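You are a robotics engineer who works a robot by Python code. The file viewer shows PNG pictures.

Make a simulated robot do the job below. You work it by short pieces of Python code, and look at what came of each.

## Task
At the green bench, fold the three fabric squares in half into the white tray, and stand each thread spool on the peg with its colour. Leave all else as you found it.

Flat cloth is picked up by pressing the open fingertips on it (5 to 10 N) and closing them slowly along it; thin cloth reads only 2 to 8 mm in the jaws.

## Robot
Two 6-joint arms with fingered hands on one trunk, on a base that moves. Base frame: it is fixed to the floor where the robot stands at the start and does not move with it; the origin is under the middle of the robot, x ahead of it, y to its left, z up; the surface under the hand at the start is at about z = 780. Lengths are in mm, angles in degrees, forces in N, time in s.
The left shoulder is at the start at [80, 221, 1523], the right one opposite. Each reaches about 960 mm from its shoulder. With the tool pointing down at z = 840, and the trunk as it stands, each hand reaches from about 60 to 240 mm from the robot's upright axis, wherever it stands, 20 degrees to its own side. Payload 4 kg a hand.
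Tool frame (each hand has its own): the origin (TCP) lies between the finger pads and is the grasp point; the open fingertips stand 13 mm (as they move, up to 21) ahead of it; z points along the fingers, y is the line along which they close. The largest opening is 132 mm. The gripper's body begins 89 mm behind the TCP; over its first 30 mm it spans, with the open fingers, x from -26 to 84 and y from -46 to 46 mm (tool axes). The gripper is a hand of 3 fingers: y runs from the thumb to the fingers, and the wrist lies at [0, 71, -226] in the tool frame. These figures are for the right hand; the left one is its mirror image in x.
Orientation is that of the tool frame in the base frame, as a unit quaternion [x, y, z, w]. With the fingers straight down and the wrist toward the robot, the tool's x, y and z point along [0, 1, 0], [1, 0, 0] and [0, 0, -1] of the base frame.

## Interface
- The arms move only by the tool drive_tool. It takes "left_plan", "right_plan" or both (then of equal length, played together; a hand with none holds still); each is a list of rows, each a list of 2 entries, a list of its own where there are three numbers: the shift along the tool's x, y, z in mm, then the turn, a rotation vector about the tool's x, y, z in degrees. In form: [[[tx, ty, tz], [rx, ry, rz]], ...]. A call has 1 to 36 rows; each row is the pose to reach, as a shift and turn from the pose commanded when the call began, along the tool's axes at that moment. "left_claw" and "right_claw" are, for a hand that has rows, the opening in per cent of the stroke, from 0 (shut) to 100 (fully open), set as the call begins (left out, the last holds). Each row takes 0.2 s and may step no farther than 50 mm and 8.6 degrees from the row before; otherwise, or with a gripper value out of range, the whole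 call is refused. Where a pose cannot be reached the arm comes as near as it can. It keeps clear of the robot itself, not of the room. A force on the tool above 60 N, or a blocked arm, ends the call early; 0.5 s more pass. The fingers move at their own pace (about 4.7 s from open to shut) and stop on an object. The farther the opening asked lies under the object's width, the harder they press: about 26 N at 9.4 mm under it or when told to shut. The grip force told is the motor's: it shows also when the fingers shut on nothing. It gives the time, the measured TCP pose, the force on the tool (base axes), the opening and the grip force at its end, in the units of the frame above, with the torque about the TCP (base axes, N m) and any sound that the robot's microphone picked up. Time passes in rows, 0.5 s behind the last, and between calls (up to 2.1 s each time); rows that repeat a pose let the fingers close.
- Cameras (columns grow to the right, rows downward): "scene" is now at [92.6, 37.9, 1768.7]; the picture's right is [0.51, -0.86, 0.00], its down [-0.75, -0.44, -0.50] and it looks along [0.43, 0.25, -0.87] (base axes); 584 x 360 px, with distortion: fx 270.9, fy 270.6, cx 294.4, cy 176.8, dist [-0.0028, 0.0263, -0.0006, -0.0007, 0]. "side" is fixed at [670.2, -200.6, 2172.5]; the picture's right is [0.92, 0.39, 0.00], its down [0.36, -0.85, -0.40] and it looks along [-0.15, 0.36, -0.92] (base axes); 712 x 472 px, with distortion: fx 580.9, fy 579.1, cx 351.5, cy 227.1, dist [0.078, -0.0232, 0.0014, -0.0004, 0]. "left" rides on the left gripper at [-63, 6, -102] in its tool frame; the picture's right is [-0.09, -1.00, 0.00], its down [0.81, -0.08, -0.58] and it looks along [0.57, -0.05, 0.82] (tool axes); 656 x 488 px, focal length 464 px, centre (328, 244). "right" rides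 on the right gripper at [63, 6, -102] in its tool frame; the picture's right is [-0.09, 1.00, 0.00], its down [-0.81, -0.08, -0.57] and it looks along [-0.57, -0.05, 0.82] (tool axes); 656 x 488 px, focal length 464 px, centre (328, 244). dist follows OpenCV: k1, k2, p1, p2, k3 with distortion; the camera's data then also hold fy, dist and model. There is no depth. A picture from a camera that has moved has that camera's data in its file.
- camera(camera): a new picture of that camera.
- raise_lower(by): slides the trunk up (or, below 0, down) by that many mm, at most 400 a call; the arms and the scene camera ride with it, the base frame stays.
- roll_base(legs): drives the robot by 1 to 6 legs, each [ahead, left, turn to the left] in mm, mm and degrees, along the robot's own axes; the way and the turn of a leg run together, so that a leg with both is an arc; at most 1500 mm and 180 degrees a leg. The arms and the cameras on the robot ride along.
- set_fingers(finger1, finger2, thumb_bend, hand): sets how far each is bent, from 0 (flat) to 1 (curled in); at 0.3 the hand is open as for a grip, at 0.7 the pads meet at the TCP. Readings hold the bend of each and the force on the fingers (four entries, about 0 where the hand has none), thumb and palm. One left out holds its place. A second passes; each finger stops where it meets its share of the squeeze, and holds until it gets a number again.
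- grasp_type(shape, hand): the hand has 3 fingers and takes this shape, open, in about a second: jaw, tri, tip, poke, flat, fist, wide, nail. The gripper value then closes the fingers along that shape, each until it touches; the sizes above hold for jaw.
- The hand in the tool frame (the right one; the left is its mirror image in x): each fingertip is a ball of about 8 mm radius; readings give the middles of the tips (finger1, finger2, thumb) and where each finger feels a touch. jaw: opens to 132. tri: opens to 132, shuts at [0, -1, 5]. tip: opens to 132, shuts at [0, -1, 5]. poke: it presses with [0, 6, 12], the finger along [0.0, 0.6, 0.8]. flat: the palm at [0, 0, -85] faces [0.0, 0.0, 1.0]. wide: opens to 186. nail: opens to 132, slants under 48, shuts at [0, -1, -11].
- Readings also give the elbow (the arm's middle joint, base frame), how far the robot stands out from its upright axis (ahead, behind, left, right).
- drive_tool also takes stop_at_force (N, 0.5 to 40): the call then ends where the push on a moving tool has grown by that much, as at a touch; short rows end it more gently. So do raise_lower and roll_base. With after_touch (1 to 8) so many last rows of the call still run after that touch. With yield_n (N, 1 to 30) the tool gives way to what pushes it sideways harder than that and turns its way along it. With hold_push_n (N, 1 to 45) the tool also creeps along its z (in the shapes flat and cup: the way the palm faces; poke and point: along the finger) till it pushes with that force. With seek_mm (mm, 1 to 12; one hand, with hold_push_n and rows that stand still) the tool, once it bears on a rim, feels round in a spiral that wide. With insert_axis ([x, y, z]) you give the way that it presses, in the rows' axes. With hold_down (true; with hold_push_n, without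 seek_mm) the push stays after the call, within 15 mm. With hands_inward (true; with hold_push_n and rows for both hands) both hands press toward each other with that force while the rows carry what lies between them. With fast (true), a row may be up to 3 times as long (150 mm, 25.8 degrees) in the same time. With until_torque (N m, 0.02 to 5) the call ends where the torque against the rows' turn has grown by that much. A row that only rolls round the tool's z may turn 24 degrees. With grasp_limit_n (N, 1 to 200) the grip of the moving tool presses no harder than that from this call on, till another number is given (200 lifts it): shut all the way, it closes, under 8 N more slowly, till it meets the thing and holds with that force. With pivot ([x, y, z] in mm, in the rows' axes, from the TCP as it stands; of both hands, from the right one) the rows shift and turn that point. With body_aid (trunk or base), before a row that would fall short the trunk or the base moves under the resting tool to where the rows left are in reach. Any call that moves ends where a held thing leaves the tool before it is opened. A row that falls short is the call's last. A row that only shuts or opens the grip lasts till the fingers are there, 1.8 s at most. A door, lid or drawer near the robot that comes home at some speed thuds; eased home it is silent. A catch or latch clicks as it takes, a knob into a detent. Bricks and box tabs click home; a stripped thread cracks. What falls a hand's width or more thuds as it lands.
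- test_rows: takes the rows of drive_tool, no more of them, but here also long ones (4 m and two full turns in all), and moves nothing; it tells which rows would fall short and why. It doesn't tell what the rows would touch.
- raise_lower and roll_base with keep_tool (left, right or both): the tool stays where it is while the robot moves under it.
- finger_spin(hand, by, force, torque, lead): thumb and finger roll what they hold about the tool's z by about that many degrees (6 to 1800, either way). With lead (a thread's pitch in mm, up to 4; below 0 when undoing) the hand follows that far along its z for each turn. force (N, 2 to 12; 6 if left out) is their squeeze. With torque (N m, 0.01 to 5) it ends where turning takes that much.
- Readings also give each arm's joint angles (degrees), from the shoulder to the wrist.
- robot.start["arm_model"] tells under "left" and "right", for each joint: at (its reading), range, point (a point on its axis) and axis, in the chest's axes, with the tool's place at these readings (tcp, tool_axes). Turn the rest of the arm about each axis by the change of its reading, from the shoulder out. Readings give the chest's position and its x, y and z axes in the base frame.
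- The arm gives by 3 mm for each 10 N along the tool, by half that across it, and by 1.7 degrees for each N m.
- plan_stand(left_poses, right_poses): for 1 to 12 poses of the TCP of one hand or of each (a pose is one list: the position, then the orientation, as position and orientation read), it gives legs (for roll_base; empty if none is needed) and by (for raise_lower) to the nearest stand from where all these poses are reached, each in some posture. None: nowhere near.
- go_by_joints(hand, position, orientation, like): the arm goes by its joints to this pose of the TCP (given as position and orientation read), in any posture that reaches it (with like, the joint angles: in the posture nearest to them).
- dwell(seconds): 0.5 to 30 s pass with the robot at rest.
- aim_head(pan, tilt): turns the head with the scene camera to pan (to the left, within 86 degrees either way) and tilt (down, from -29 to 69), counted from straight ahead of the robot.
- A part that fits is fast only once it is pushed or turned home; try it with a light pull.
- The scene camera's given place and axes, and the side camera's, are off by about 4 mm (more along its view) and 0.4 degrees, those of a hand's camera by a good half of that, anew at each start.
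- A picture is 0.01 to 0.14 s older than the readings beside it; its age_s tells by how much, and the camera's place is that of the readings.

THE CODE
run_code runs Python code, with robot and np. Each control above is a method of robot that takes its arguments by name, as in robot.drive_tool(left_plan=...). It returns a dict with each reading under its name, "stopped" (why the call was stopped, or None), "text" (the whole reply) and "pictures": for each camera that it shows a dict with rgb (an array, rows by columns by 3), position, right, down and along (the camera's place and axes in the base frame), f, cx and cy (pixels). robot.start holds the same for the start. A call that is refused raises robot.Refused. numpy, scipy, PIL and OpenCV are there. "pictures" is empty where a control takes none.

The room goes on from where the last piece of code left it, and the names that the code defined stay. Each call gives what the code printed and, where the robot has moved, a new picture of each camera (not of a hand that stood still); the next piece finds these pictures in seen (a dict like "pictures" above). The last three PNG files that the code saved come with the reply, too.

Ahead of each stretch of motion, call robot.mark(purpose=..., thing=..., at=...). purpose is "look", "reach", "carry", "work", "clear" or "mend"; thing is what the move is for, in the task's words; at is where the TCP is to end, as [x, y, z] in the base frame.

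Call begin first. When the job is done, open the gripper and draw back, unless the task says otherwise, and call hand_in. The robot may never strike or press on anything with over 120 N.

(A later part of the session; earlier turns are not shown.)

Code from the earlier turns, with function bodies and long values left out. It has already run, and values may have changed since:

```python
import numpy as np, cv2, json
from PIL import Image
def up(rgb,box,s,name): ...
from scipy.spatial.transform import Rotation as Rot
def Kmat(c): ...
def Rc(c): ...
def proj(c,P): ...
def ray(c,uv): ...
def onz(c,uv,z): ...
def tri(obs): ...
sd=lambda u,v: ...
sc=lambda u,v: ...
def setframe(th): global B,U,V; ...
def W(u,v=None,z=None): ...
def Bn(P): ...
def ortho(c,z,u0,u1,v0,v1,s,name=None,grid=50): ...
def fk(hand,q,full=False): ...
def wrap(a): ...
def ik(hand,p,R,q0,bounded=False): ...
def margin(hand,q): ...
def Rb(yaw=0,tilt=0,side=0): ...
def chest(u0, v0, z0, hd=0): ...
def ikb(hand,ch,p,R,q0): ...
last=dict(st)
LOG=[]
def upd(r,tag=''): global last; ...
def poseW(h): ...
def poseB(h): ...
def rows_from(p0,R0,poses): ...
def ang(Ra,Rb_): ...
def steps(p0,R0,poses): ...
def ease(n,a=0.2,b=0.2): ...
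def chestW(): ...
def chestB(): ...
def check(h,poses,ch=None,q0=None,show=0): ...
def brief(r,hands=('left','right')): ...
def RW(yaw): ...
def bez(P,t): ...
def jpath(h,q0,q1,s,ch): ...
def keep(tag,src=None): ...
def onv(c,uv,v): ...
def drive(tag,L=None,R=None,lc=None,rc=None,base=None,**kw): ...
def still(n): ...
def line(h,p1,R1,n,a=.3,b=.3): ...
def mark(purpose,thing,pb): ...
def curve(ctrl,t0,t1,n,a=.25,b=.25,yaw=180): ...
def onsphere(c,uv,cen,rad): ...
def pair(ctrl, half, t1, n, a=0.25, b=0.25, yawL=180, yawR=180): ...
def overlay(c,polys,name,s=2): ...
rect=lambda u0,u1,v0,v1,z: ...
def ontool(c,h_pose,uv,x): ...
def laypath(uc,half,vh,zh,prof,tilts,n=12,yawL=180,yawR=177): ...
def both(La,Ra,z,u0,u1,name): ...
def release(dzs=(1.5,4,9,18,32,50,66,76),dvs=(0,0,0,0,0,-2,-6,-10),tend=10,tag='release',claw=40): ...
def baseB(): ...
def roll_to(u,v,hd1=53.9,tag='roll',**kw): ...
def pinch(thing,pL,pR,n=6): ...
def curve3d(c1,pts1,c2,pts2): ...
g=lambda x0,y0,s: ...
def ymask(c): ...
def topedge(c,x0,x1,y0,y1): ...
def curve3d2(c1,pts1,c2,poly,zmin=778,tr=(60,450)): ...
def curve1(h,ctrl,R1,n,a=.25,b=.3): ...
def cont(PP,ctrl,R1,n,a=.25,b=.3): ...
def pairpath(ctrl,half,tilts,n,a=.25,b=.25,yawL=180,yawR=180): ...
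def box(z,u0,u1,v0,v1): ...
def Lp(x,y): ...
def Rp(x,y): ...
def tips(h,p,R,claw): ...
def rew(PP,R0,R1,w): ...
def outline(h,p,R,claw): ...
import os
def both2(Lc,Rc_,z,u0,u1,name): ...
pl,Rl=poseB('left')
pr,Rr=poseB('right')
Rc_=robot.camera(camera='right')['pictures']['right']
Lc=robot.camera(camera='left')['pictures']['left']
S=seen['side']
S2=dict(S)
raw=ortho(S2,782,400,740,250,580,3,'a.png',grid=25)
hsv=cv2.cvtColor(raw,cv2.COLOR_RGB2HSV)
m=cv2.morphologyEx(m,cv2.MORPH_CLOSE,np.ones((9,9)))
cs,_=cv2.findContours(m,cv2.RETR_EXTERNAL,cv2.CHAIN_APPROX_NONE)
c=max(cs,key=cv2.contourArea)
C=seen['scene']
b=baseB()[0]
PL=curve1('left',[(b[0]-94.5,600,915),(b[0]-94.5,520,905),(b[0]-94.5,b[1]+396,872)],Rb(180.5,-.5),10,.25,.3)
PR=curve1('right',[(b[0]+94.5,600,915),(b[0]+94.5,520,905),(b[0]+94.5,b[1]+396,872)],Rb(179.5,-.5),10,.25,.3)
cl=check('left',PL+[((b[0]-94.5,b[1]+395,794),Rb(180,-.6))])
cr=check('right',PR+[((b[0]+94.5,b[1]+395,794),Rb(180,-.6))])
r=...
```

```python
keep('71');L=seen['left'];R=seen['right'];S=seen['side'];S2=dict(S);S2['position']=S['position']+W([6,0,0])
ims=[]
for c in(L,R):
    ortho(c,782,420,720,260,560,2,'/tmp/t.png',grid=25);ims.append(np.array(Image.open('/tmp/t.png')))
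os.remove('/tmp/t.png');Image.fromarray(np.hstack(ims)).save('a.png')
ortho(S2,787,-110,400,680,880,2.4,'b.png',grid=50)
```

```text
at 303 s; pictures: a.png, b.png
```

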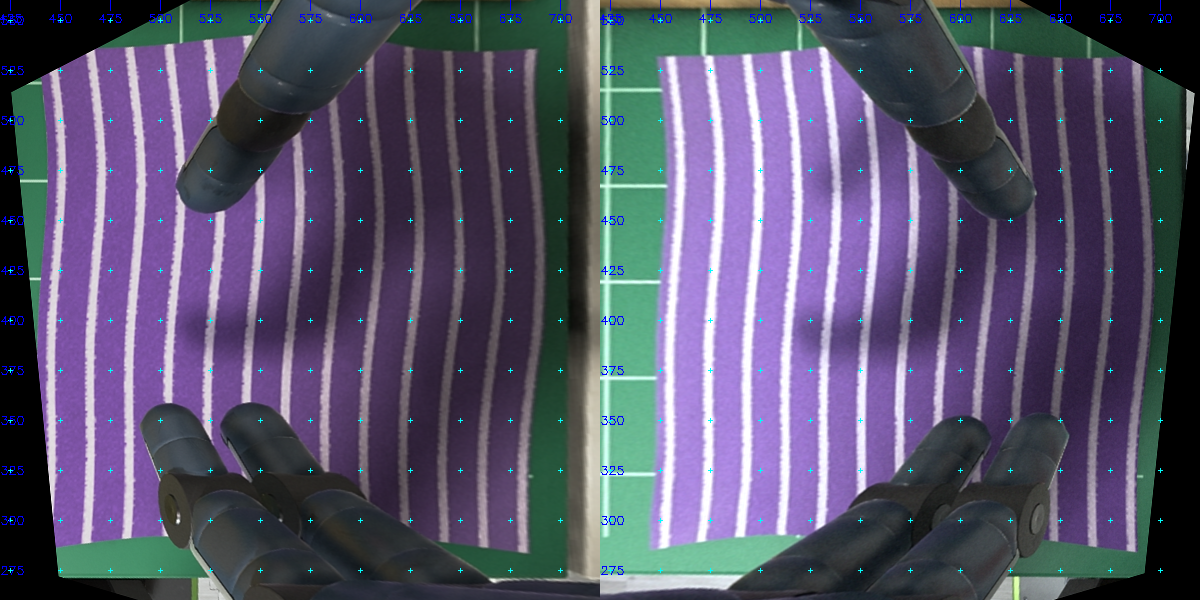

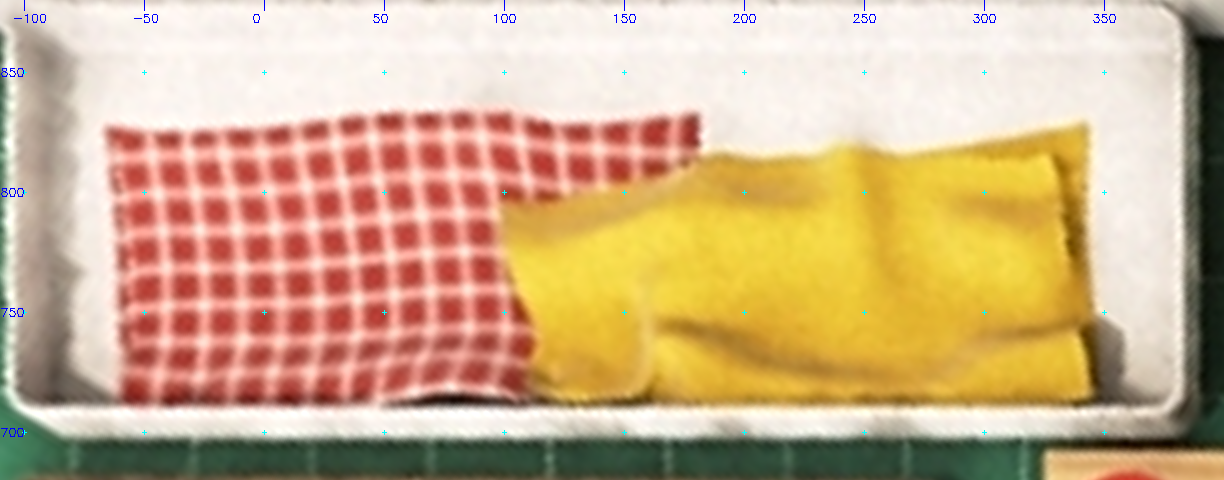

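```python
PL=line('left',(473,401,797.5),Rb(180,-.7),6,.2,.5);PR=line('right',(662,399.5,797.5),Rb(180,-.7),6,.2,.5)
mark('reach','purple striped fabric square',(662,399.5,794))
r=drive('down',PL,PR);brief(r)
if not r['stopped']:
    r=upd(robot.drive_tool(left_plan=still(4),right_plan=still(4),hold_push_n=7),'press');brief(r)
    if min(r['left_force'][2],r['right_force'][2])>4.5:
        mark('work','purple striped fabric square',(662,399.5,794))
        r=upd(robot.drive_tool(left_plan=still(3),right_plan=still(3),left_claw=0,right_claw=0),'pinch');brief(r)
        print(r['left_fingertips'],r['right_fingertips'])
```

```text
stopped: None t 304.9 base [463.0, -329.1, 54.1] chest z 1403.5
left [471.9 400.8 797.1] z [   0.   -2. -100.] yaw -179.9 F [ 0.4 -1.3 -0.1] w 53.4 grip 0.1 q [-26.7, -16.2, 0.0, 111.1, -19.0, -60.2, -148.9]
right [661.1 399.3 797.5] z [  -0.   -1. -100.] yaw 179.8 F [ 0.2  0.1 -0.6] w 55.2 grip 0.0 q [-27.8, -16.3, 0.0, 111.2, -20.0, -60.4, -147.4]
stopped: None t 306.2 base [463.0, -329.1, 54.1] chest z 1403.7
left [472.  401.  794.6] z [  -0.   -0. -100.] yaw -179.9 F [-0.  -1.1  8.9] w 52.5 grip 0.1 q [-26.8, -16.4, 0.0, 110.5, -19.6, -59.1, -148.4]
right [660.9 399.3 794.4] z [  -0.   -1. -100.] yaw 179.7 F [ 1.5 -0.3 10.3] w 54.9 grip 0.1 q [-27.8, -16.3, 0.0, 110.5, -20.2, -59.5, -147.0]
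stopped: stopped in row 1 (right hand): the held thing left the tool; the commanded pose is now the measured one t 308.7 base [463.0, -329.1, 54.1] chest z 1403.5
left [472.  400.8 794.9] z [  -0.   -1. -100.] yaw -179.9 F [ 0.1 -1.3  2. ] w 37.8 grip 0.3 q [-27.0, -16.2, 0.0, 110.6, -19.7, -59.7, -148.4]
right [660.5 399.8 794.4] z [  -0.   -1. -100.] yaw 179.7 F [ 1.2 -3.1  8.7] w 2.7 grip 0.0 q [-27.7, -16.1, 0.0, 110.5, -20.1, -59.8, -147.2]
[[-11.5, 31.1, 5.4], [11.8, 7.9, 5.1], [-0.1, -35.3, 4.6]] [[11.9, 9.2, 5.1], [-11.5, 8.4, 5.4], [-0.3, -10.3, 3.7]]
at 309 s; pictures: scene, right, left, side
```

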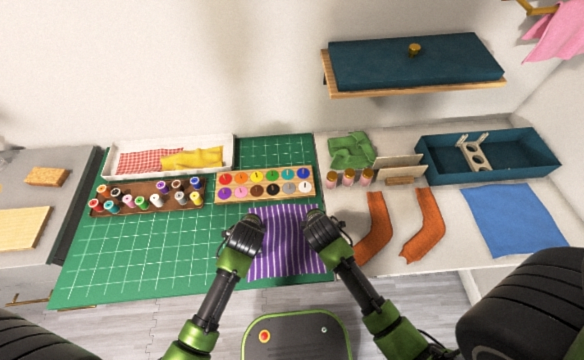

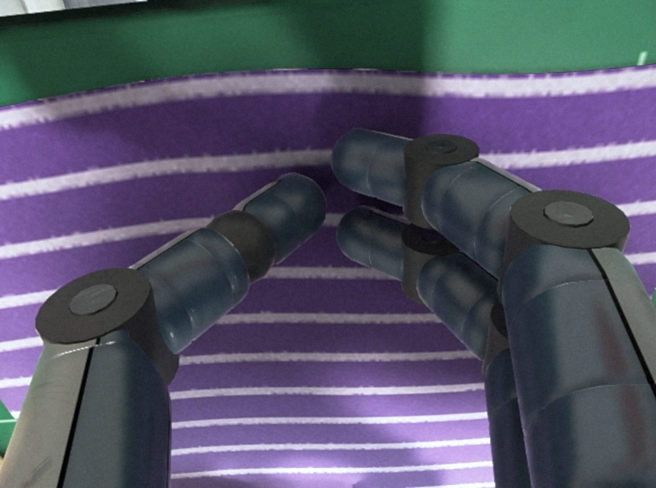

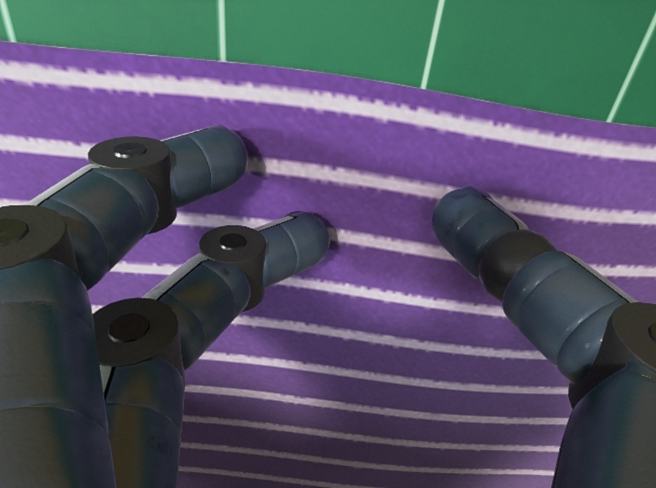

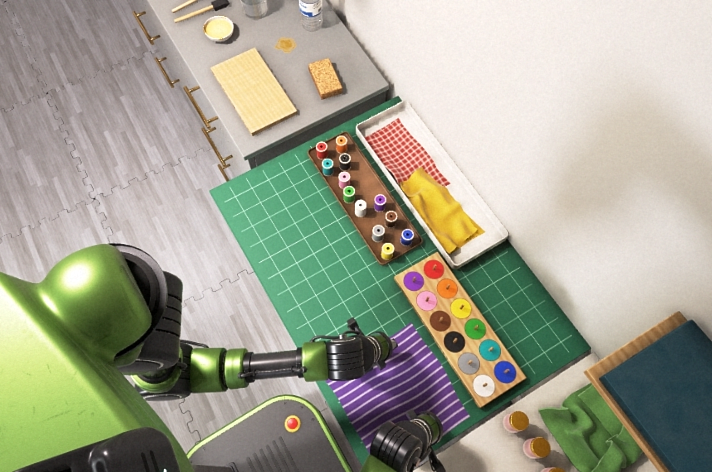

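```python
import inspect
for i,(tag,r) in enumerate(LOG):
    if any(k in tag for k in ['press','pinch','desc','down','lift','grip']) :
        s=f"{i} {tag} t{r.get('clock')} stop={str(r.get('stopped'))[:40]}"
        for h in('left','right'):
            if h+'_position' in r:
                s+=f" | {h[0]} {np.round(Bn(r[h+'_position']),1)} F{np.round(r[h+'_force'][2],1)} w{r[h+'_gripper_width']} g{r[h+'_finger_force']}"
        print(s)
print(LOG[-1][1]['text'])
L=robot.camera(camera='left')['pictures']['left'];R=robot.camera(camera='right')['pictures']['right'];S=robot.camera(camera='side')['pictures']['side']
Image.fromarray(np.hstack([L['rgb'],R['rgb']])).save('a.png');Image.fromarray(S['rgb']).save('b.png')
```

```text
4 down t15.6 stop=None | l [-82.7 412.3 797.7] F0.2 w52.8 g0.1 | r [108.1 411.4 798.1] F0.3 w53.1 g0.0
5 press t17.3 stop=None | l [-82.7 412.3 794.6] F8.9 w52.8 g0.1 | r [107.7 411.5 794.5] F8.9 w52.2 g0.1
6 pinch t20.1 stop=None | l [-82.4 412.  792.8] F3.0 w18.0 g26.2 | r [107.7 411.5 792.1] F0.9 w13.2 g26.3
7 lift t23.0 stop=None | l [-77.1 470.8 964.8] F-0.5 w8.7 g25.8 | r [114.6 469.2 965.2] F-0.1 w7.2 g26.2
12 relift t35.7 stop=None | l [-34.6 831.4 924.7] F-0.7 w7.5 g26.0 | r [152.4 832.2 925.7] F0.2 w6.9 g26.0
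17 down t47.8 stop=None | l [193.  403.4 797.3] F-0.4 w53.4 g0.0 | r [387.4 395.4 797.6] F0.2 w53.4 g0.1
18 press t49.3 stop=None | l [193.2 404.3 794.5] F9.3 w53.7 g0.2 | r [387.4 395.  794.3] F8.5 w53.4 g0.1
19 pinch t52.1 stop=stopped in row 1 (left hand): the held t | l [193.5 404.1 791.4] F0.8 w13.5 g26.5 | r [387.  396.1 793.2] F4.5 w7.8 g26.4
20 lift t53.5 stop=None | l [193.5 404.  823.4] F-0.4 w12.9 g26.2 | r [387.1 396.2 821.7] F-0.9 w1.8 g26.6
21 lift t55.6 stop=stopped in row 7 (right hand): the held  | l [190.  426.2 941.1] F-0.4 w12.6 g26.1 | r [382.2 425.1 940.6] F-0.6 w1.2 g8.8
28 lift t75.0 stop=None | l [159.1 419.8 975.2] F0.0 w12.6 g26.1 | r [330.9 419.8 975. ] F-0.7 w0.0 g25.7
33 down t88.2 stop=None | l [188.  342.  802.4] F-0.6 w10.8 g26.3 | r [367.5 440.  796.9] F0.3 w43.5 g0.1
34 press t89.3 stop=None | l [188.  341.5 802.3] F-0.6 w10.8 g25.5 | r [367.1 440.4 794.3] F8.9 w44.4 g0.0
35 pinch t93.5 stop=None | l [187.7 341.4 802.6] F-0.8 w10.8 g25.7 | r [366.9 440.1 792.8] F7.9 w7.2 g26.3
41 down t106.5 stop=None | l [140.2 444.3 803.4] F0.2 w10.8 g25.7 | r [329.5 454.9 797.6] F0.1 w50.7 g0.1
42 press t107.8 stop=None | l [140.4 444.2 803.3] F0.7 w10.8 g26.1 | r [329.3 455.4 794.6] F9.4 w50.4 g0.2
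43 pinch t110.1 stop=None | l [140.5 444.4 803.3] F0.7 w10.8 g25.7 | r [329.4 455.5 791.5] F6.9 w12.3 g26.2
46 down t113.8 stop=None | l [140.3 444.6 803.3] F0.4 w10.8 g26.2 | r [322.8 459.7 798.1] F0.3 w40.5 g0.0
48 lift t119.4 stop=None | l [154.  469.9 975.4] F-1.0 w10.8 g26.1 | r [336.7 469.3 973.8] F-0.5 w0.0 g26.1
54 down t138.4 stop=None | l [ 32.4 779.6 804.3] F0.1 w131.4 g0.0 | r [419.4 796.3 809.1] F0.4 w99.0 g0.0
55 press t139.8 stop=None | l [ 32.9 780.8 799.2] F0.5 w131.4 g0.1 | r [419.5 798.3 806.2] F4.2 w99.0 g0.0
58 press t147.2 stop=None | l [169.5 734.3 910. ] F-0.7 w52.2 g0.0 | r [423.4 787.6 806. ] F5.3 w98.7 g0.1
61 down t154.4 stop=None | l [158.7 782.7 801.8] F0.4 w52.2 g0.1 | r [333.6 789.5 801.8] F-0.2 w37.2 g0.0
62 press t155.9 stop=None | l [158.8 783.4 800.1] F5.6 w53.1 g0.0 | r [333.6 788.9 801.9] F0.0 w37.2 g0.0
63 pinch t159.4 stop=None | l [159.  784.  800.3] F5.4 w0.0 g25.9 | r [333.7 789.  802.1] F0.0 w0.0 g26.1
65 press t163.4 stop=None | l [158.9 783.7 800.8] F0.8 w54.6 g0.0 | r [343.6 770.5 803.4] F4.4 w0.0 g26.3
69 down t173.1 stop=None | l [158.8 784.  800.4] F0.6 w55.5 g0.0 | r [350.8 781.  806.2] F0.3 w0.0 g26.2
70 press t174.4 stop=None | l [158.8 784.  800.4] F0.3 w55.5 g0.1 | r [350.4 783.2 799.4] F1.2 w0.0 g26.7
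72 press t178.7 stop=None | l [158.8 783.8 800.6] F0.1 w55.5 g0.1 | r [347.7 773.1 798.2] F5.2 w0.0 g26.0
74 down t184.2 stop=None | l [158.8 783.6 800.6] F0.2 w55.2 g0.0 | r [350.  765.8 801.3] F5.4 w0.0 g0.1
77 down t192.6 stop=None | l [152.1 784.8 803.1] F0.1 w23.4 g0.0 | r [338.1 776.2 801.7] F1.2 w12.3 g0.2
78 press t194.8 stop=None | l [152.4 784.6 800.4] F4.6 w24.0 g0.0 | r [339.1 760.3 800.6] F6.2 w12.0 g0.0
80 down t199.2 stop=None | l [152.3 780.  852.1] F-0.3 w43.8 g0.0 | r [340.3 775.2 802.3] F0.2 w31.5 g0.2
81 pinch t201.4 stop=None | l [152.5 780.  852. ] F-0.7 w43.8 g0.0 | r [340.5 775.3 802.3] F0.2 w0.0 g25.5
82 lift t203.7 stop=None | l [152.4 780.  852.2] F-0.2 w43.8 g0.0 | r [351.5 711.1 842.4] F0.1 w0.0 g25.5
85 down t210.8 stop=None | l [204.6 791.3 801.3] F0.2 w0.0 g14.0 | r [330.2 759.4 804.4] F5.8 w0.0 g26.0
86 press t212.1 stop=None | l [204.9 791.7 797.4] F5.2 w0.0 g26.0 | r [330.2 758.7 804.5] F4.5 w0.0 g26.0
91 down t224.7 stop=None | l [127.8 765.2 797.5] F7.0 w0.0 g25.9 | r [317.1 769.7 801.8] F0.1 w20.1 g0.1
92 press t225.7 stop=None | l [127.6 764.9 797.5] F6.0 w0.0 g25.5 | r [316.2 770.1 799.6] F8.3 w20.7 g0.0
95 down t231.1 stop=None | l [127.5 765.  797.4] F7.0 w0.0 g25.7 | r [310.2 795.  802. ] F0.4 w32.4 g0.0
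96 pinch t233.5 stop=None | l [127.5 765.  797.5] F6.7 w0.0 g26.0 | r [309.7 794.9 803.7] F2.5 w0.0 g25.5
101 down t245.5 stop=None | l [-15.8 742.  891.5] F-0.8 w0.0 g3.0 | r [139.3 768.9 803.2] F-0.1 w42.0 g0.0
102 press t246.9 stop=None | l [-15.6 741.6 891.7] F-0.1 w0.0 g2.9 | r [139.2 769.2 800.6] F8.3 w40.8 g0.1
103 pinch t249.7 stop=None | l [-15.8 741.7 891.9] F0.0 w0.0 g2.7 | r [138.2 769.7 800.8] F6.8 w0.0 g26.3
104 lift t251.2 stop=None | l [-15.7 742.  891.7] F-0.1 w0.0 g3.2 | r [149.6 768.  828.8] F-0.6 w0.0 g26.3
105 lift t254.0 stop=None | l [ 70.1 754.9 875.3] F-0.1 w27.0 g0.1 | r [217.3 769.6 868. ] F0.3 w0.0 g25.7
106 down t256.3 stop=None | l [128.4 771.3 801. ] F-0.2 w0.0 g3.4 | r [228.9 770.4 870.8] F0.0 w0.0 g25.9
112 down t274.2 stop=None | l [127.6 766.  801.8] F0.4 w0.0 g25.9 | r [315.6 733.9 900.3] F-0.7 w52.2 g0.1
114 down t280.5 stop=None | l [133.1 794.4 827.1] F-0.2 w0.0 g3.5 | r [314.8 734.6 899.9] F-0.7 w52.2 g0.0
115 down t282.3 stop=None | l [136.5 783.5 803.3] F0.3 w30.3 g0.1 | r [314.9 734.7 899.8] F-0.6 w52.2 g0.0
116 press t283.5 stop=None | l [136.1 783.7 801.2] F2.6 w30.3 g0.0 | r [315.  734.5 899.9] F-0.5 w52.2 g0.0
119 down t291.4 stop=None | l [137.  770.9 803.3] F0.3 w19.2 g0.1 | r [259.6 776.3 802. ] F-0.1 w24.6 g0.1
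120 press t292.3 stop=None | l [136.9 771.2 801.3] F1.6 w19.2 g0.2 | r [259.8 776.5 799.6] F1.3 w24.6 g0.1
125 down t304.9 stop=None | l [471.9 400.8 797.1] F-0.1 w53.4 g0.1 | r [661.1 399.3 797.5] F-0.6 w55.2 g0.0
126 press t306.2 stop=None | l [472.  401.  794.6] F8.9 w52.5 g0.1 | r [660.9 399.3 794.4] F10.3 w54.9 g0.1
127 pinch t308.7 stop=stopped in row 1 (right hand): the held  | l [472.  400.8 794.9] F2.0 w37.8 g0.3 | r [660.5 399.8 794.4] F8.7 w2.7 g0.0
clock: 308.7
left_position: [617.5, 45.7, 794.9]
left_orientation: [0.951, -0.309, -0.003, 0.004]
left_force: [-0.7, -1.1, 2.0]
left_mean force: [-0.5, -0.99, 8.34]
left_ft_torque: [-0.02, 0.03, 0.01]
left_gripper_width: 37.8
left_finger_force: 0.3
left_shape: jaw
left_bend: [0.56, 0.7, 0.54]
left_finger forces: [0.0, 0.0, 0.0, 0.1, 0.1, 0.1]
left_fingertips: [[-11.5, 31.1, 5.4], [11.8, 7.9, 5.1], [-0.1, -35.3, 4.6]]
left_joint angles: [-27.0, -16.2, 0.0, 110.6, -19.7, -59.7, -148.4]
left_elbow: [271.0, -167.0, 1033.0]
right_position: [769.2, -66.1, 794.4]
right_orientation: [0.95, -0.312, -0.003, 0.004]
right_force: [-0.9, -3.2, 8.7]
right_mean force: [0.57, -1.22, 7.39]
right_ft_torque: [-0.01, 0.06, 0.02]
right_gripper_width: 2.7
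right_finger_force: 0.0
right_shape: jaw
right_bend: [0.69, 0.7, 0.69]
right_finger forces: [0.1, 0.0, 0.0, 0.0, 0.0, 0.0]
right_fingertips: [[11.9, 9.2, 5.1], [-11.5, 8.4, 5.4], [-0.3, -10.3, 3.7]]
right_joint angles: [-27.7, -16.1, 0.0, 110.5, -20.1, -59.8, -147.2]
right_elbow: [680.0, -462.0, 1033.0]
left joints allow a turn about the tool's z of: [10.0, -90.0]
right joints allow a turn about the tool's z of: [90.0, -10.0]
trunk travel left (down, up): [-656.0, 184.0]
robot x, y, heading: [463.0, -329.1, 54.1]
stands out: [470.0, 290.0, 320.0, 320.0]
chest position: [463.9, -330.2, 1403.5]
chest axes: [[0.5875, 0.8092, 0.0], [-0.8092, 0.5875, 0.0], [0.0, 0.0, 1.0]]
head pan, tilt: [-4.9, 57.9]
stopped in row 1 (right hand): the held thing left the tool; the commanded pose is now the measured one
at 309 s; pictures: a.png, b.png
```

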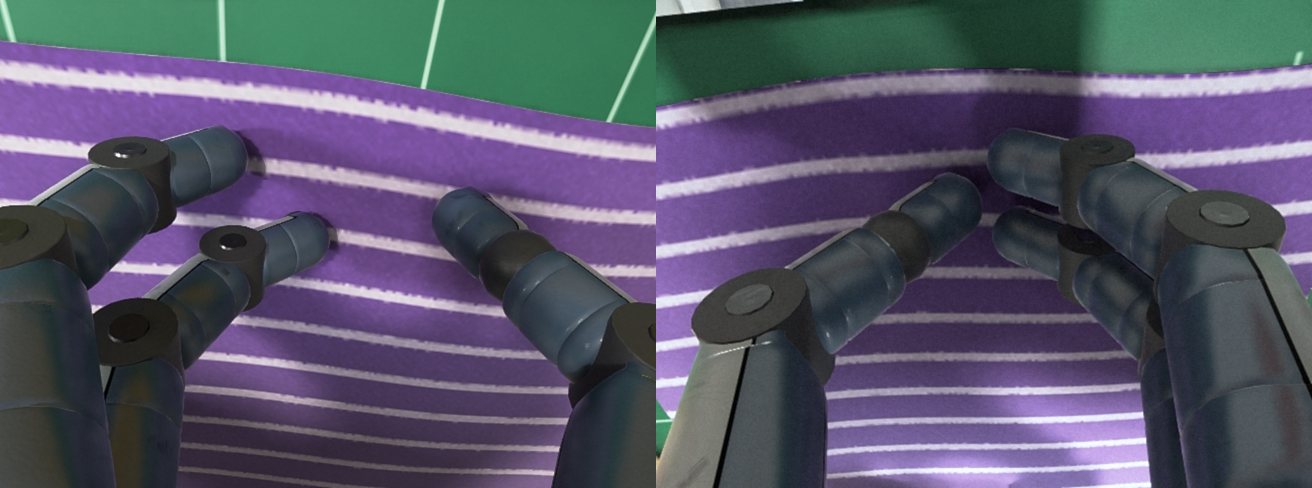

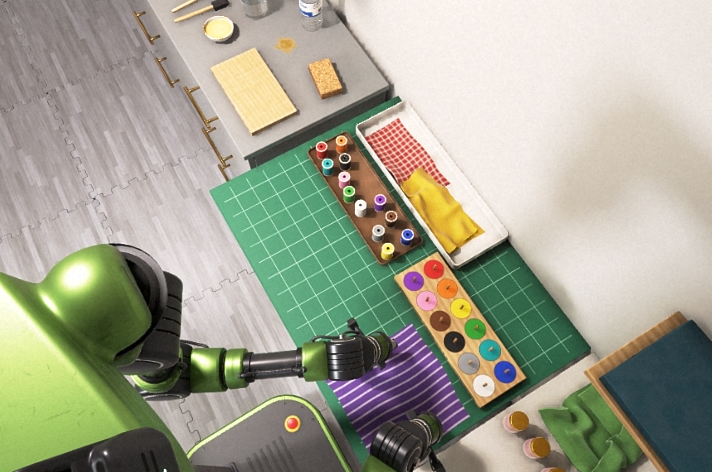

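```python
mark('mend','purple fabric square',(661,400,794))
PPs={}
for h,uu,vv in(('left',473,401),('right',661,400)):
    p0,R0=poseB(h)
    zs=[801,805,807,807,806,804.5,802.5,800.3,798.5,797.5]
    PPs[h]=[(np.array([p0[0]+(uu-p0[0])*min(1,(i+1)/5),p0[1]+(vv-p0[1])*min(1,(i+1)/5),z]),Rb(180,-.4)) for i,z in enumerate(zs)]
r=drive('down',PPs['left'],PPs['right'],42,42);brief(r)
if not r['stopped']:
    r=upd(robot.drive_tool(left_plan=still(4),right_plan=still(4),hold_push_n=7),'press');brief(r)
    if not r['stopped'] and min(r['left_force'][2],r['right_force'][2])>4:
        mark('work','purple fabric square',(661,400,793))
        r=upd(robot.drive_tool(left_plan=still(12),right_plan=still(12),left_claw=0,right_claw=0,hold_push_n=7),'pinch');brief(r)
        print(r['left_fingertips'],r['right_fingertips'])
```

```text
stopped: None t 311.4 base [463.0, -329.1, 54.1] chest z 1403.4
left [473.3 401.8 797.3] z [  -0.   -1. -100.] yaw -179.9 F [ 0.4 -0.3  0. ] w 55.5 grip 0.0 q [-27.1, -16.1, 0.0, 111.0, -19.7, -60.1, -148.4]
right [660.7 400.6 794.6] z [  -0.   -0. -100.] yaw -179.6 F [ 0.1  0.2 -0.4] w 56.7 grip 0.0 q [-27.7, -16.4, 0.0, 110.7, -20.0, -59.3, -147.6]
stopped: None t 312.8 base [463.0, -329.1, 54.1] chest z 1403.5
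left [473.3 401.6 794.5] z [  -0.   -0. -100.] yaw -179.9 F [-0.8 -0.8  9.3] w 55.2 grip 0.0 q [-27.2, -16.1, 0.0, 110.4, -20.0, -59.4, -148.0]
right [660.7 400.5 794.3] z [  -0.   -1. -100.] yaw -179.6 F [1.3 0.2 8. ] w 56.1 grip 0.0 q [-27.7, -16.2, 0.0, 110.4, -19.9, -59.4, -147.8]
stopped: None t 317.7 base [463.0, -329.0, 54.1] chest z 1403.5
left [473.4 401.6 791.9] z [   0.   -0. -100.] yaw -179.9 F [-0.5 -2.   7.6] w 9.9 grip 26.2 q [-27.1, -16.2, 0.0, 110.0, -19.9, -58.7, -147.9]
right [660.6 400.  792.4] z [  -0.    0. -100.] yaw -179.6 F [-0.9 -1.8  7.1] w 11.1 grip 25.9 q [-27.7, -16.4, 0.0, 110.2, -20.0, -58.7, -147.5]
[[-12.4, 1.1, -0.9], [12.5, -2.8, 3.2], [0.5, -11.8, 0.0]] [[12.2, 7.0, 1.3], [-12.1, 4.4, 3.0], [0.0, -5.7, -1.2]]
at 318 s; pictures: scene, right, left, side
```

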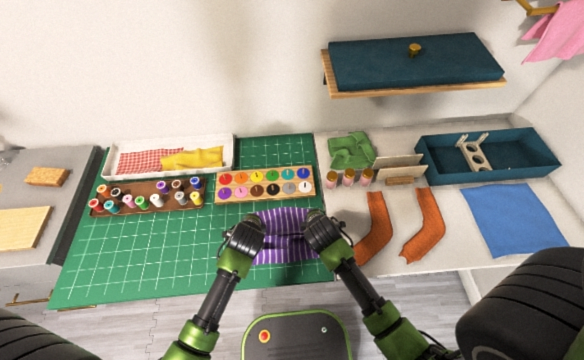

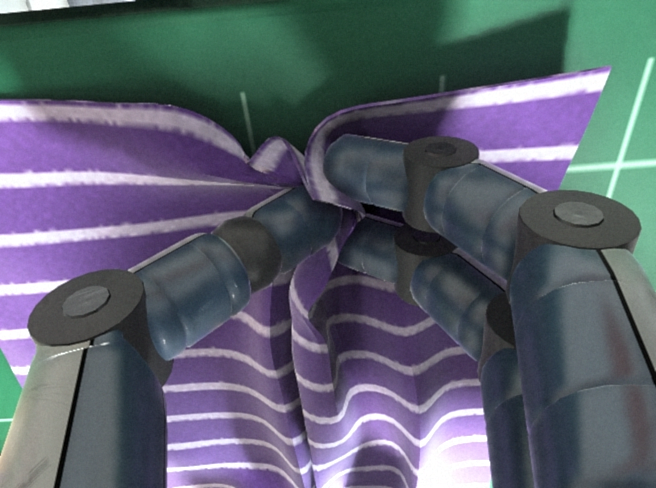

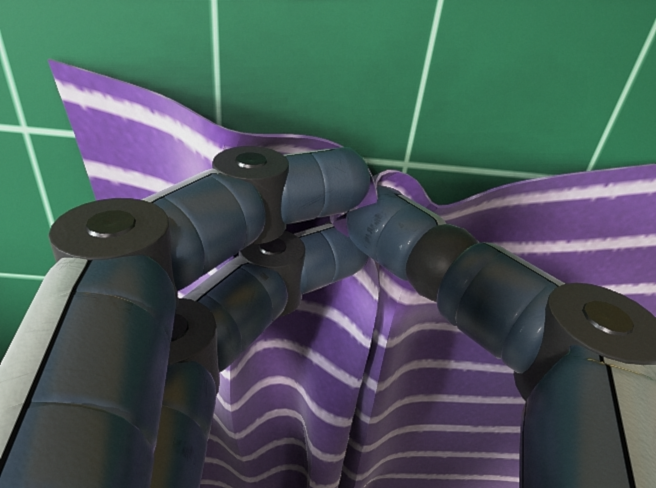

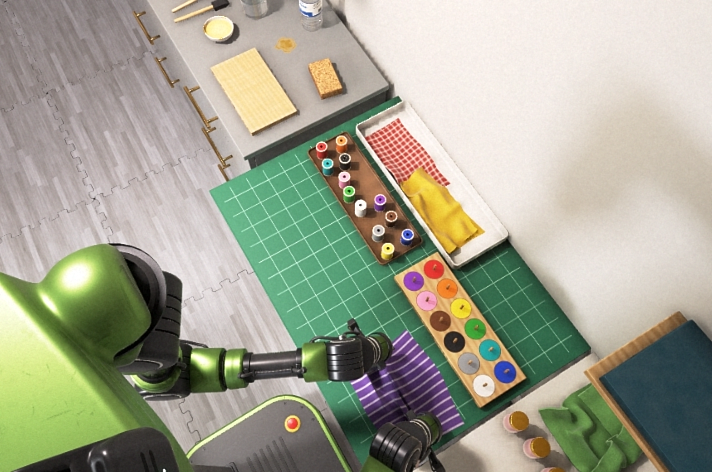

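```python
keep('72')
S2=dict(seen['side']);S2['position']=seen['side']['position']+W([6,0,0])
a=ortho(S2,783,400,730,250,570,2,'a.png')
b=ortho(seen['scene'],783,400,730,250,570,2,'b.png')
print(LOG[-1][1]['text'])
```

```text
clock: 317.7
left_position: [619.1, 45.6, 791.9]
left_orientation: [0.951, -0.309, 0.001, 0.001]
left_force: [-1.6, -1.3, 7.6]
left_mean force: [-0.36, -1.37, 5.54]
left_ft_torque: [0.09, -0.09, 0.02]
left_gripper_width: 9.9
left_finger_force: 26.2
left_shape: jaw
left_bend: [0.74, 0.75, 0.65]
left_finger forces: [0.0, 0.1, 0.1, 0.0, 0.0, 0.1]
left_fingertips: [[-12.4, 1.1, -0.9], [12.5, -2.8, 3.2], [0.5, -11.8, 0.0]]
left_joint angles: [-27.1, -16.2, 0.0, 110.0, -19.9, -58.7, -147.9]
left_elbow: [271.0, -167.0, 1033.0]
right_position: [769.4, -66.0, 792.4]
right_orientation: [0.952, -0.307, -0.002, -0.001]
right_force: [-1.8, -0.9, 7.1]
right_mean force: [-1.51, -1.63, 7.81]
right_ft_torque: [0.02, 0.02, -0.01]
right_gripper_width: 11.1
right_finger_force: 25.9
right_shape: jaw
right_bend: [0.71, 0.71, 0.68]
right_finger forces: [0.0, 0.0, 0.0, 0.0, 0.0, 0.0]
right_fingertips: [[12.2, 7.0, 1.3], [-12.1, 4.4, 3.0], [0.0, -5.7, -1.2]]
right_joint angles: [-27.7, -16.4, 0.0, 110.2, -20.0, -58.7, -147.5]
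right_elbow: [679.0, -464.0, 1033.0]
left joints allow a turn about the tool's z of: [10.0, -90.0]
right joints allow a turn about the tool's z of: [90.0, -10.0]
trunk travel left (down, up): [-656.0, 184.0]
robot x, y, heading: [463.0, -329.0, 54.1]
stands out: [460.0, 290.0, 320.0, 320.0]
chest position: [463.4, -330.3, 1403.5]
chest axes: [[0.5874, 0.8093, 0.0003], [-0.8093, 0.5874, -0.0002], [-0.0004, -0.0001, 1.0]]
head pan, tilt: [-4.9, 57.9]
at 318 s; pictures: a.png, b.png
```

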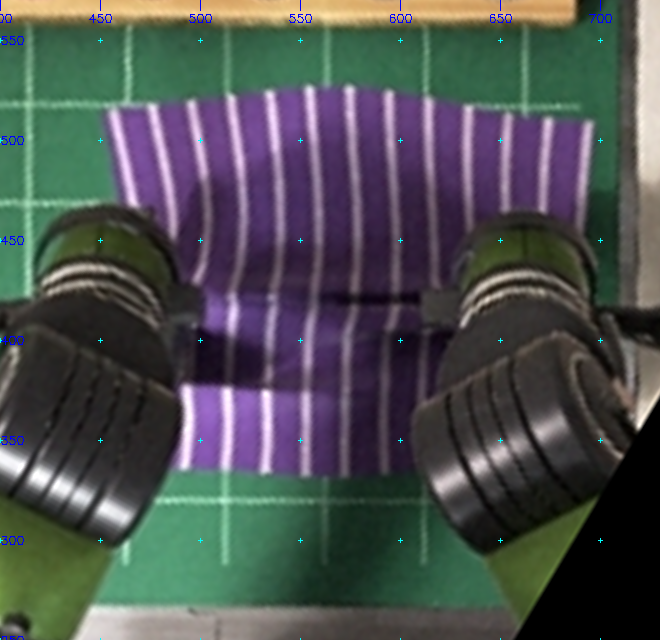

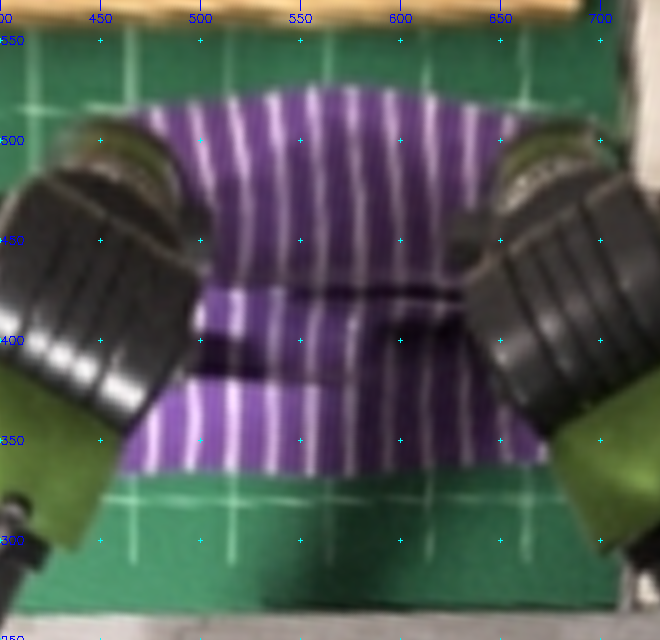

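```python
PL,PR=pair([(567,402,880),(567,430,980)],93.7,0,14,.45,.3,180,180)
print(check('left',PL)[:2],check('right',PR)[:2])
print([np.round(p[2]) for p,_ in PL])
mark('carry','purple fabric square',(660.7,430,980))
r=drive('lift',PL,PR);brief(r);print(r['left_fingertips'],r['right_fingertips'])
```

```text
(np.float64(10.8), np.float64(0.0)) (np.float64(11.9), np.float64(0.0))
[np.float64(796.0), np.float64(803.0), np.float64(814.0), np.float64(827.0), np.float64(843.0), np.float64(861.0), np.float64(880.0), np.float64(898.0), np.float64(917.0), np.float64(935.0), np.float64(952.0), np.float64(966.0), np.float64(975.0), np.float64(980.0)]
stopped: None t 321.0 base [463.0, -329.1, 54.1] chest z 1403.5
left [473.3 431.1 976.8] z [  -0.   -1. -100.] yaw -179.9 F [ 0.9 -0.4  0. ] w 8.1 grip 25.8 q [-24.7, -4.8, 0.0, 132.1, -15.5, -90.2, -160.7]
right [660.5 431.9 976.8] z [   1.   -0. -100.] yaw 179.8 F [-0.3 -0.3 -0.5] w 10.8 grip 26.4 q [-25.4, -4.6, 0.0, 131.8, -16.4, -90.4, -159.9]
[[-12.4, 1.1, -0.9], [13.1, -2.0, 4.7], [0.0, -11.3, 0.1]] [[12.6, 6.6, 0.9], [-12.5, 5.2, 4.4], [0.0, -5.7, -1.2]]
at 321 s; pictures: scene, right, left, side
```

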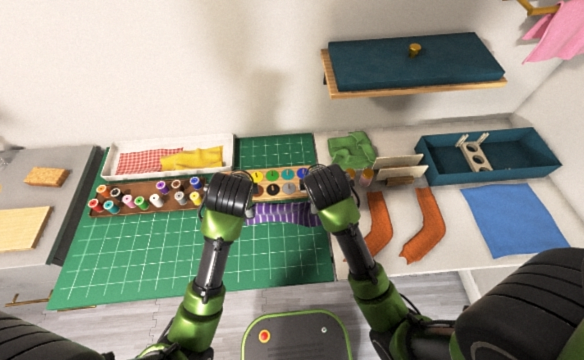

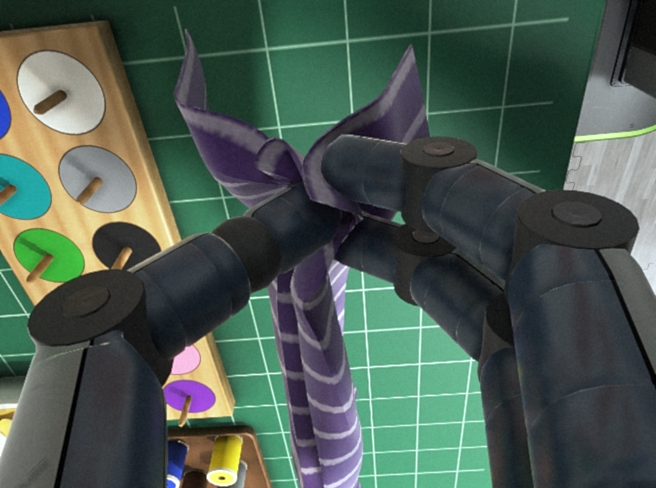

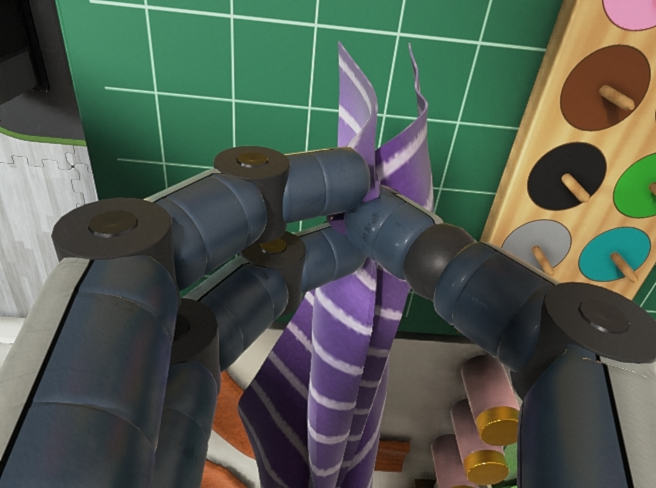

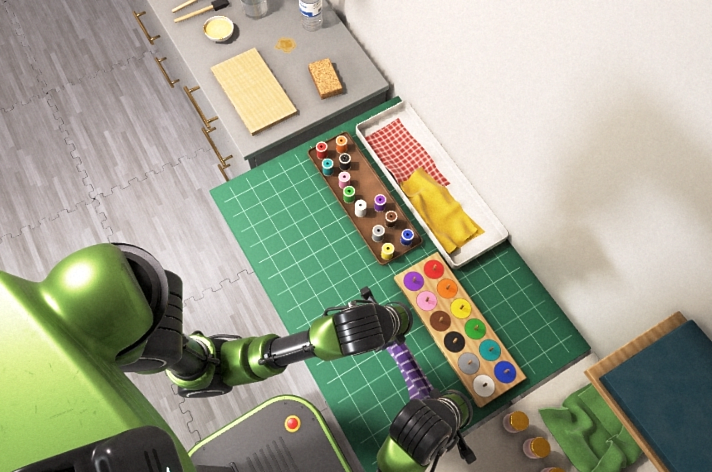

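```python
keep('73')
up(seen['scene']['rgb'],(190,150,370,260),6,'a.png')
up(seen['side']['rgb'],(350,300,480,440),6,'b.png')
Image.fromarray(np.hstack([cv2.resize(seen['left']['rgb'][:,200:470],None,fx=2,fy=2,interpolation=cv2.INTER_CUBIC),cv2.resize(seen['right']['rgb'][:,160:450],None,fx=2,fy=2,interpolation=cv2.INTER_CUBIC)])).save('c.png')
```

```text
at 321 s; pictures: a.png, b.png, c.png
```

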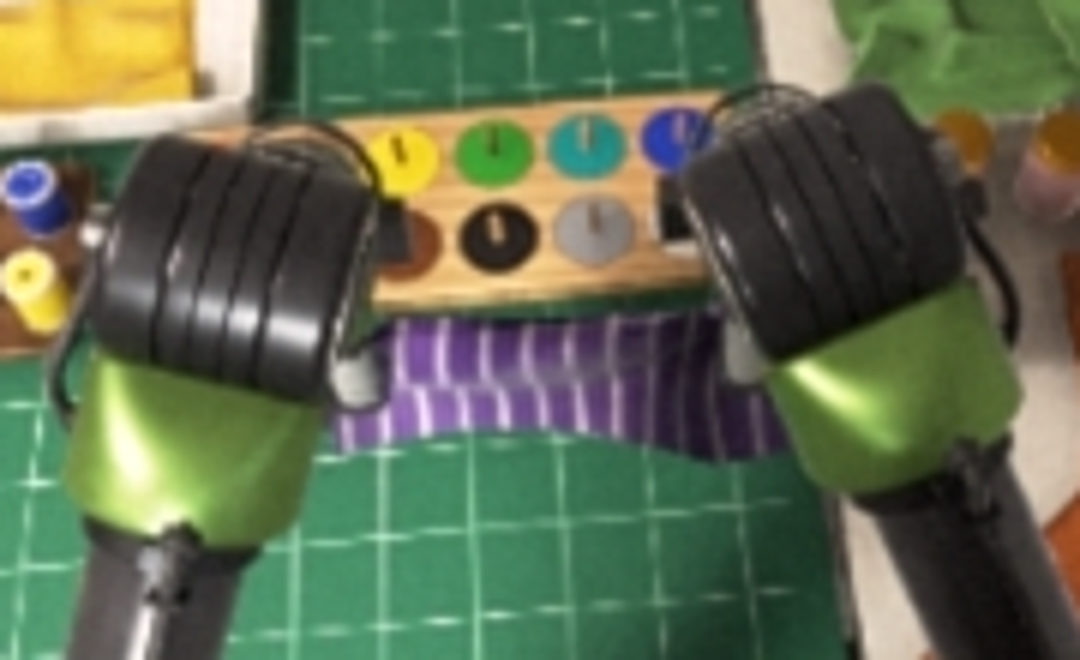

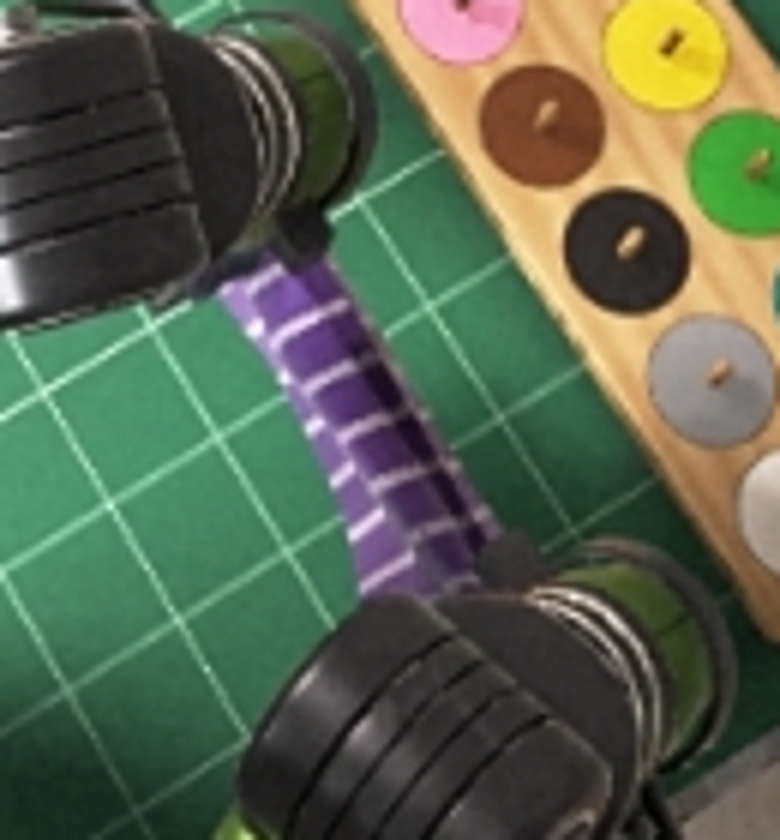

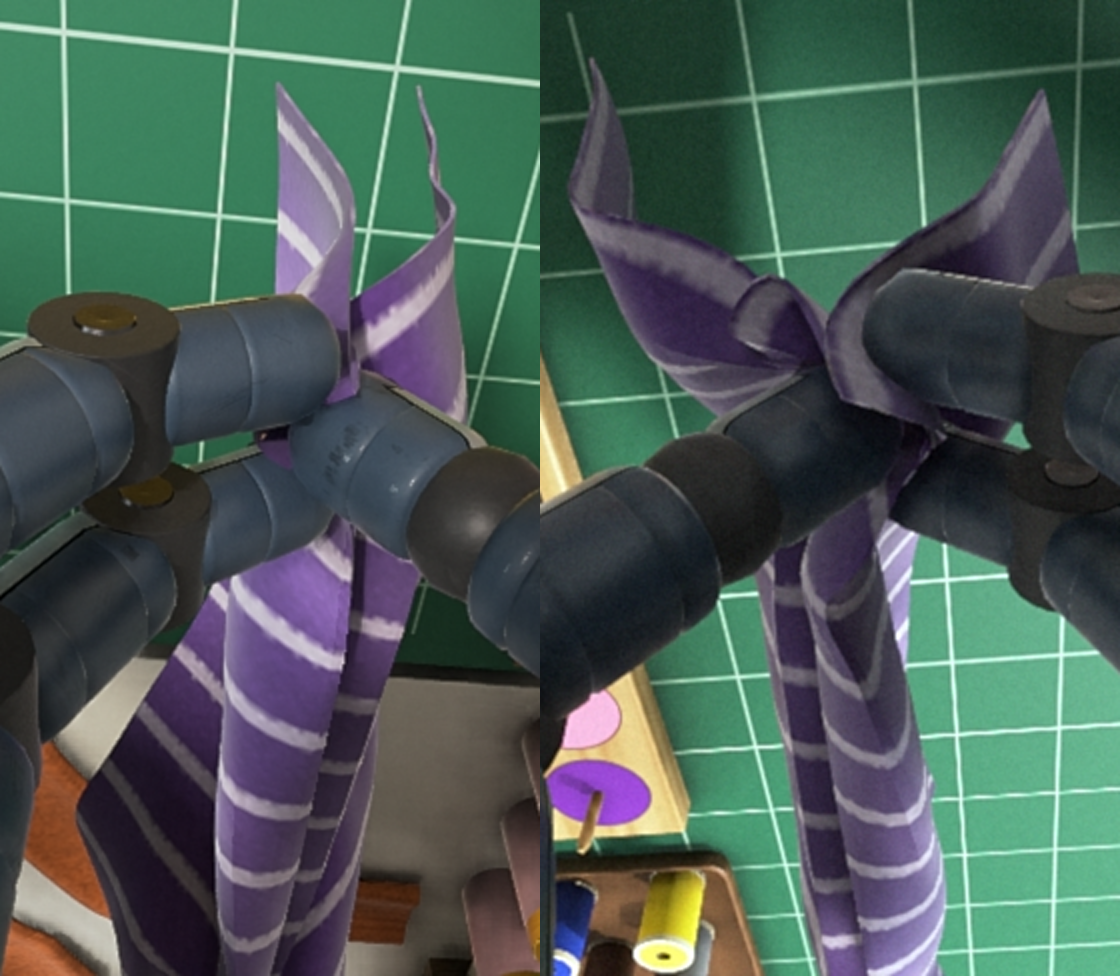

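```python
C=seen['scene'];Lc=seen['left'];Rr=seen['right'];S2=dict(seen['side']);S2['position']=seen['side']['position']+W([6,0,0])
print('cams',Bn(C['position']),Bn(S2['position']),Bn(Lc['position']),Bn(Rr['position']))
for px in [(247,225),(262,223),(278,222),(295,224),(310,227),(322,226)]:
    print(px,[np.round(onv(C,px,v)[0]) for v in(395,410,425,435)])
def rayline(c,uv,ts):
    d=Bn(ray(c,uv))[0];o=Bn(c['position']);return [np.round(o+d*t) for t in ts]
for nm,c,uv in(('L near',Lc,(339,42)),('L far',Lc,(409,44)),('R far',Rr,(187,30)),('R near',Rr,(411,45))):
    print(nm,rayline(c,uv,(160,180,200,220,240,260)))
print('L bulge',rayline(Lc,(239,405),(200,250,300,330,360)))
for px in[(350+220/6,300+292/6),(350+325/6,300+470/6),(350+360/6,300+595/6)]:
    print(px,[np.round(Bn(onz(S2,px,z))[0]) for z in(860,880,900)])
```

```text
cams [ 575.1  108.1 1651.4] [ 665.7  232.8 2172.5] [ 409.5  425.5 1079.5] [ 723.2  426.8 1078.9]
(247, 225) [array([471., 395., 961.]), array([465., 410., 925.]), array([460., 425., 889.]), array([456., 435., 865.])]
(262, 223) [array([512., 395., 967.]), array([509., 410., 931.]), array([505., 425., 895.]), array([503., 435., 871.])]
(278, 222) [array([555., 395., 965.]), array([554., 410., 929.]), array([553., 425., 893.]), array([552., 435., 869.])]
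(295, 224) [array([601., 395., 941.]), array([602., 410., 904.]), array([604., 425., 867.]), array([605., 435., 842.])]
(310, 227) [array([645., 395., 910.]), array([648., 410., 871.]), array([652., 425., 832.]), array([654., 435., 806.])]
(322, 226) [array([680., 395., 910.]), array([685., 410., 871.]), array([691., 425., 832.]), array([694., 435., 806.])]
L near [array([441., 431., 923.]), array([445., 432., 903.]), array([449., 432., 884.]), array([453., 433., 864.]), array([457., 434., 844.]), array([461., 434., 825.])]
L far [array([439., 453., 925.]), array([443., 456., 905.]), array([446., 459., 886.]), array([450., 463., 867.]), array([454., 466., 847.]), array([458., 470., 828.])]
R far [array([700., 471., 927.]), array([698., 476., 908.]), array([695., 482., 889.]), array([692., 487., 870.]), array([689., 493., 851.]), array([686., 498., 832.])]
R near [array([689., 403., 924.]), array([685., 400., 905.]), array([681., 397., 886.]), array([676., 394., 866.]), array([672., 391., 847.]), array([668., 388., 828.])]
L bulge [array([572., 404., 964.]), array([612., 399., 936.]), array([653., 394., 907.]), array([677., 391., 890.]), array([702., 388., 872.])]
(386.6666666666667, 348.6666666666667) [array([478., 438., 860.]), array([481., 435., 880.]), array([484., 432., 900.])]
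(404.1666666666667, 378.3333333333333) [array([553., 436., 860.]), array([555., 433., 880.]), array([556., 430., 900.])]
(410.0, 399.1666666666667) [array([596., 423., 860.]), array([597., 420., 880.]), array([598., 417., 900.])]
at 321 s; pictures: none, as the robot has not moved
```

```python
for i,(tag,r) in enumerate(LOG[:54]):
    if i in list(range(7,17))+list(range(48,54)):
        x,y,hd=r['robot x, y, heading'];s=f"{i} {tag} base {np.round(Bn([x,y,0])[:2])} {hd} ch {r['chest position'][2]}"
        for h in('left','right'):
            if h+'_position' in r:
                Rm=Rot.from_quat(r[h+'_orientation']).as_matrix();z=Bn(Rm[:,2]*1000)
                s+=f" | {h[0]} {np.round(Bn(r[h+'_position']))} tilt{np.degrees(np.arctan2(z[1],-z[2])):.0f} w{r[h+'_gripper_width']}"
        print(s)
S2=dict(seen['side']);S2['position']=seen['side']['position']+W([6,0,0])
ortho(S2,795,-130,420,660,890,2,'a.png');
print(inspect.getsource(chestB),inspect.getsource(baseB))
```

```text
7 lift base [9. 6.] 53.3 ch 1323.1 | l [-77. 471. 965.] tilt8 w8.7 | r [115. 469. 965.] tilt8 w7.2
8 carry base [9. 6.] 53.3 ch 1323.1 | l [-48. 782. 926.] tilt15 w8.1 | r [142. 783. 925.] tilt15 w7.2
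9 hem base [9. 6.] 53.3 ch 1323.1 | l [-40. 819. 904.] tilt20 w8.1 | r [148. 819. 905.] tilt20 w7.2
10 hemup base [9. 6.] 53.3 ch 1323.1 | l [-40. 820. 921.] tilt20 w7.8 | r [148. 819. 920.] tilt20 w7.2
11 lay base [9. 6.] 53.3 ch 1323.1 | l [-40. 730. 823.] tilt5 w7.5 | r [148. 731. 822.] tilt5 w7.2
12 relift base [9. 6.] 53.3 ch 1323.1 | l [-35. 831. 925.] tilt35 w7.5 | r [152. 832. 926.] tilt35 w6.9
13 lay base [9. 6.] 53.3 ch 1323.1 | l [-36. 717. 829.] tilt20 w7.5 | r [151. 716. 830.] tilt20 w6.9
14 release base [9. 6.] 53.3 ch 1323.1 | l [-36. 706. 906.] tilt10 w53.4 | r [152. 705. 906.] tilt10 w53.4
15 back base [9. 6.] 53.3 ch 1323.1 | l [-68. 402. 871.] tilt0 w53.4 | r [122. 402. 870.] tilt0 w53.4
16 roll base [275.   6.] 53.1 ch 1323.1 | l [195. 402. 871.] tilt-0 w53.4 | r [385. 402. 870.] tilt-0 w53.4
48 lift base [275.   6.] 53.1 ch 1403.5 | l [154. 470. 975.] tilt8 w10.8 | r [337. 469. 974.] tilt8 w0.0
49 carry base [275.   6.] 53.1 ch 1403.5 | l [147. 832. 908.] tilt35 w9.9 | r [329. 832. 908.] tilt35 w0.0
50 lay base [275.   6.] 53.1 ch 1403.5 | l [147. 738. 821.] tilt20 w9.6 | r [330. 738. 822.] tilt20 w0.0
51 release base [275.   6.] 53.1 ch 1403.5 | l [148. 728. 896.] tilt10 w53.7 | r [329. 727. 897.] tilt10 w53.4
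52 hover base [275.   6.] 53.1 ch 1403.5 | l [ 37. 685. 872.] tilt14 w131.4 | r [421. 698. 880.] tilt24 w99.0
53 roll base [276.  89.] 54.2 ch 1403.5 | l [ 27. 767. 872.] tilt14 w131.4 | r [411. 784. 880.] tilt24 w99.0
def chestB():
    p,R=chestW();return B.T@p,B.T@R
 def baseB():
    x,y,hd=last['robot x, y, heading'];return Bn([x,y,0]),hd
at 321 s; pictures: a.png
```

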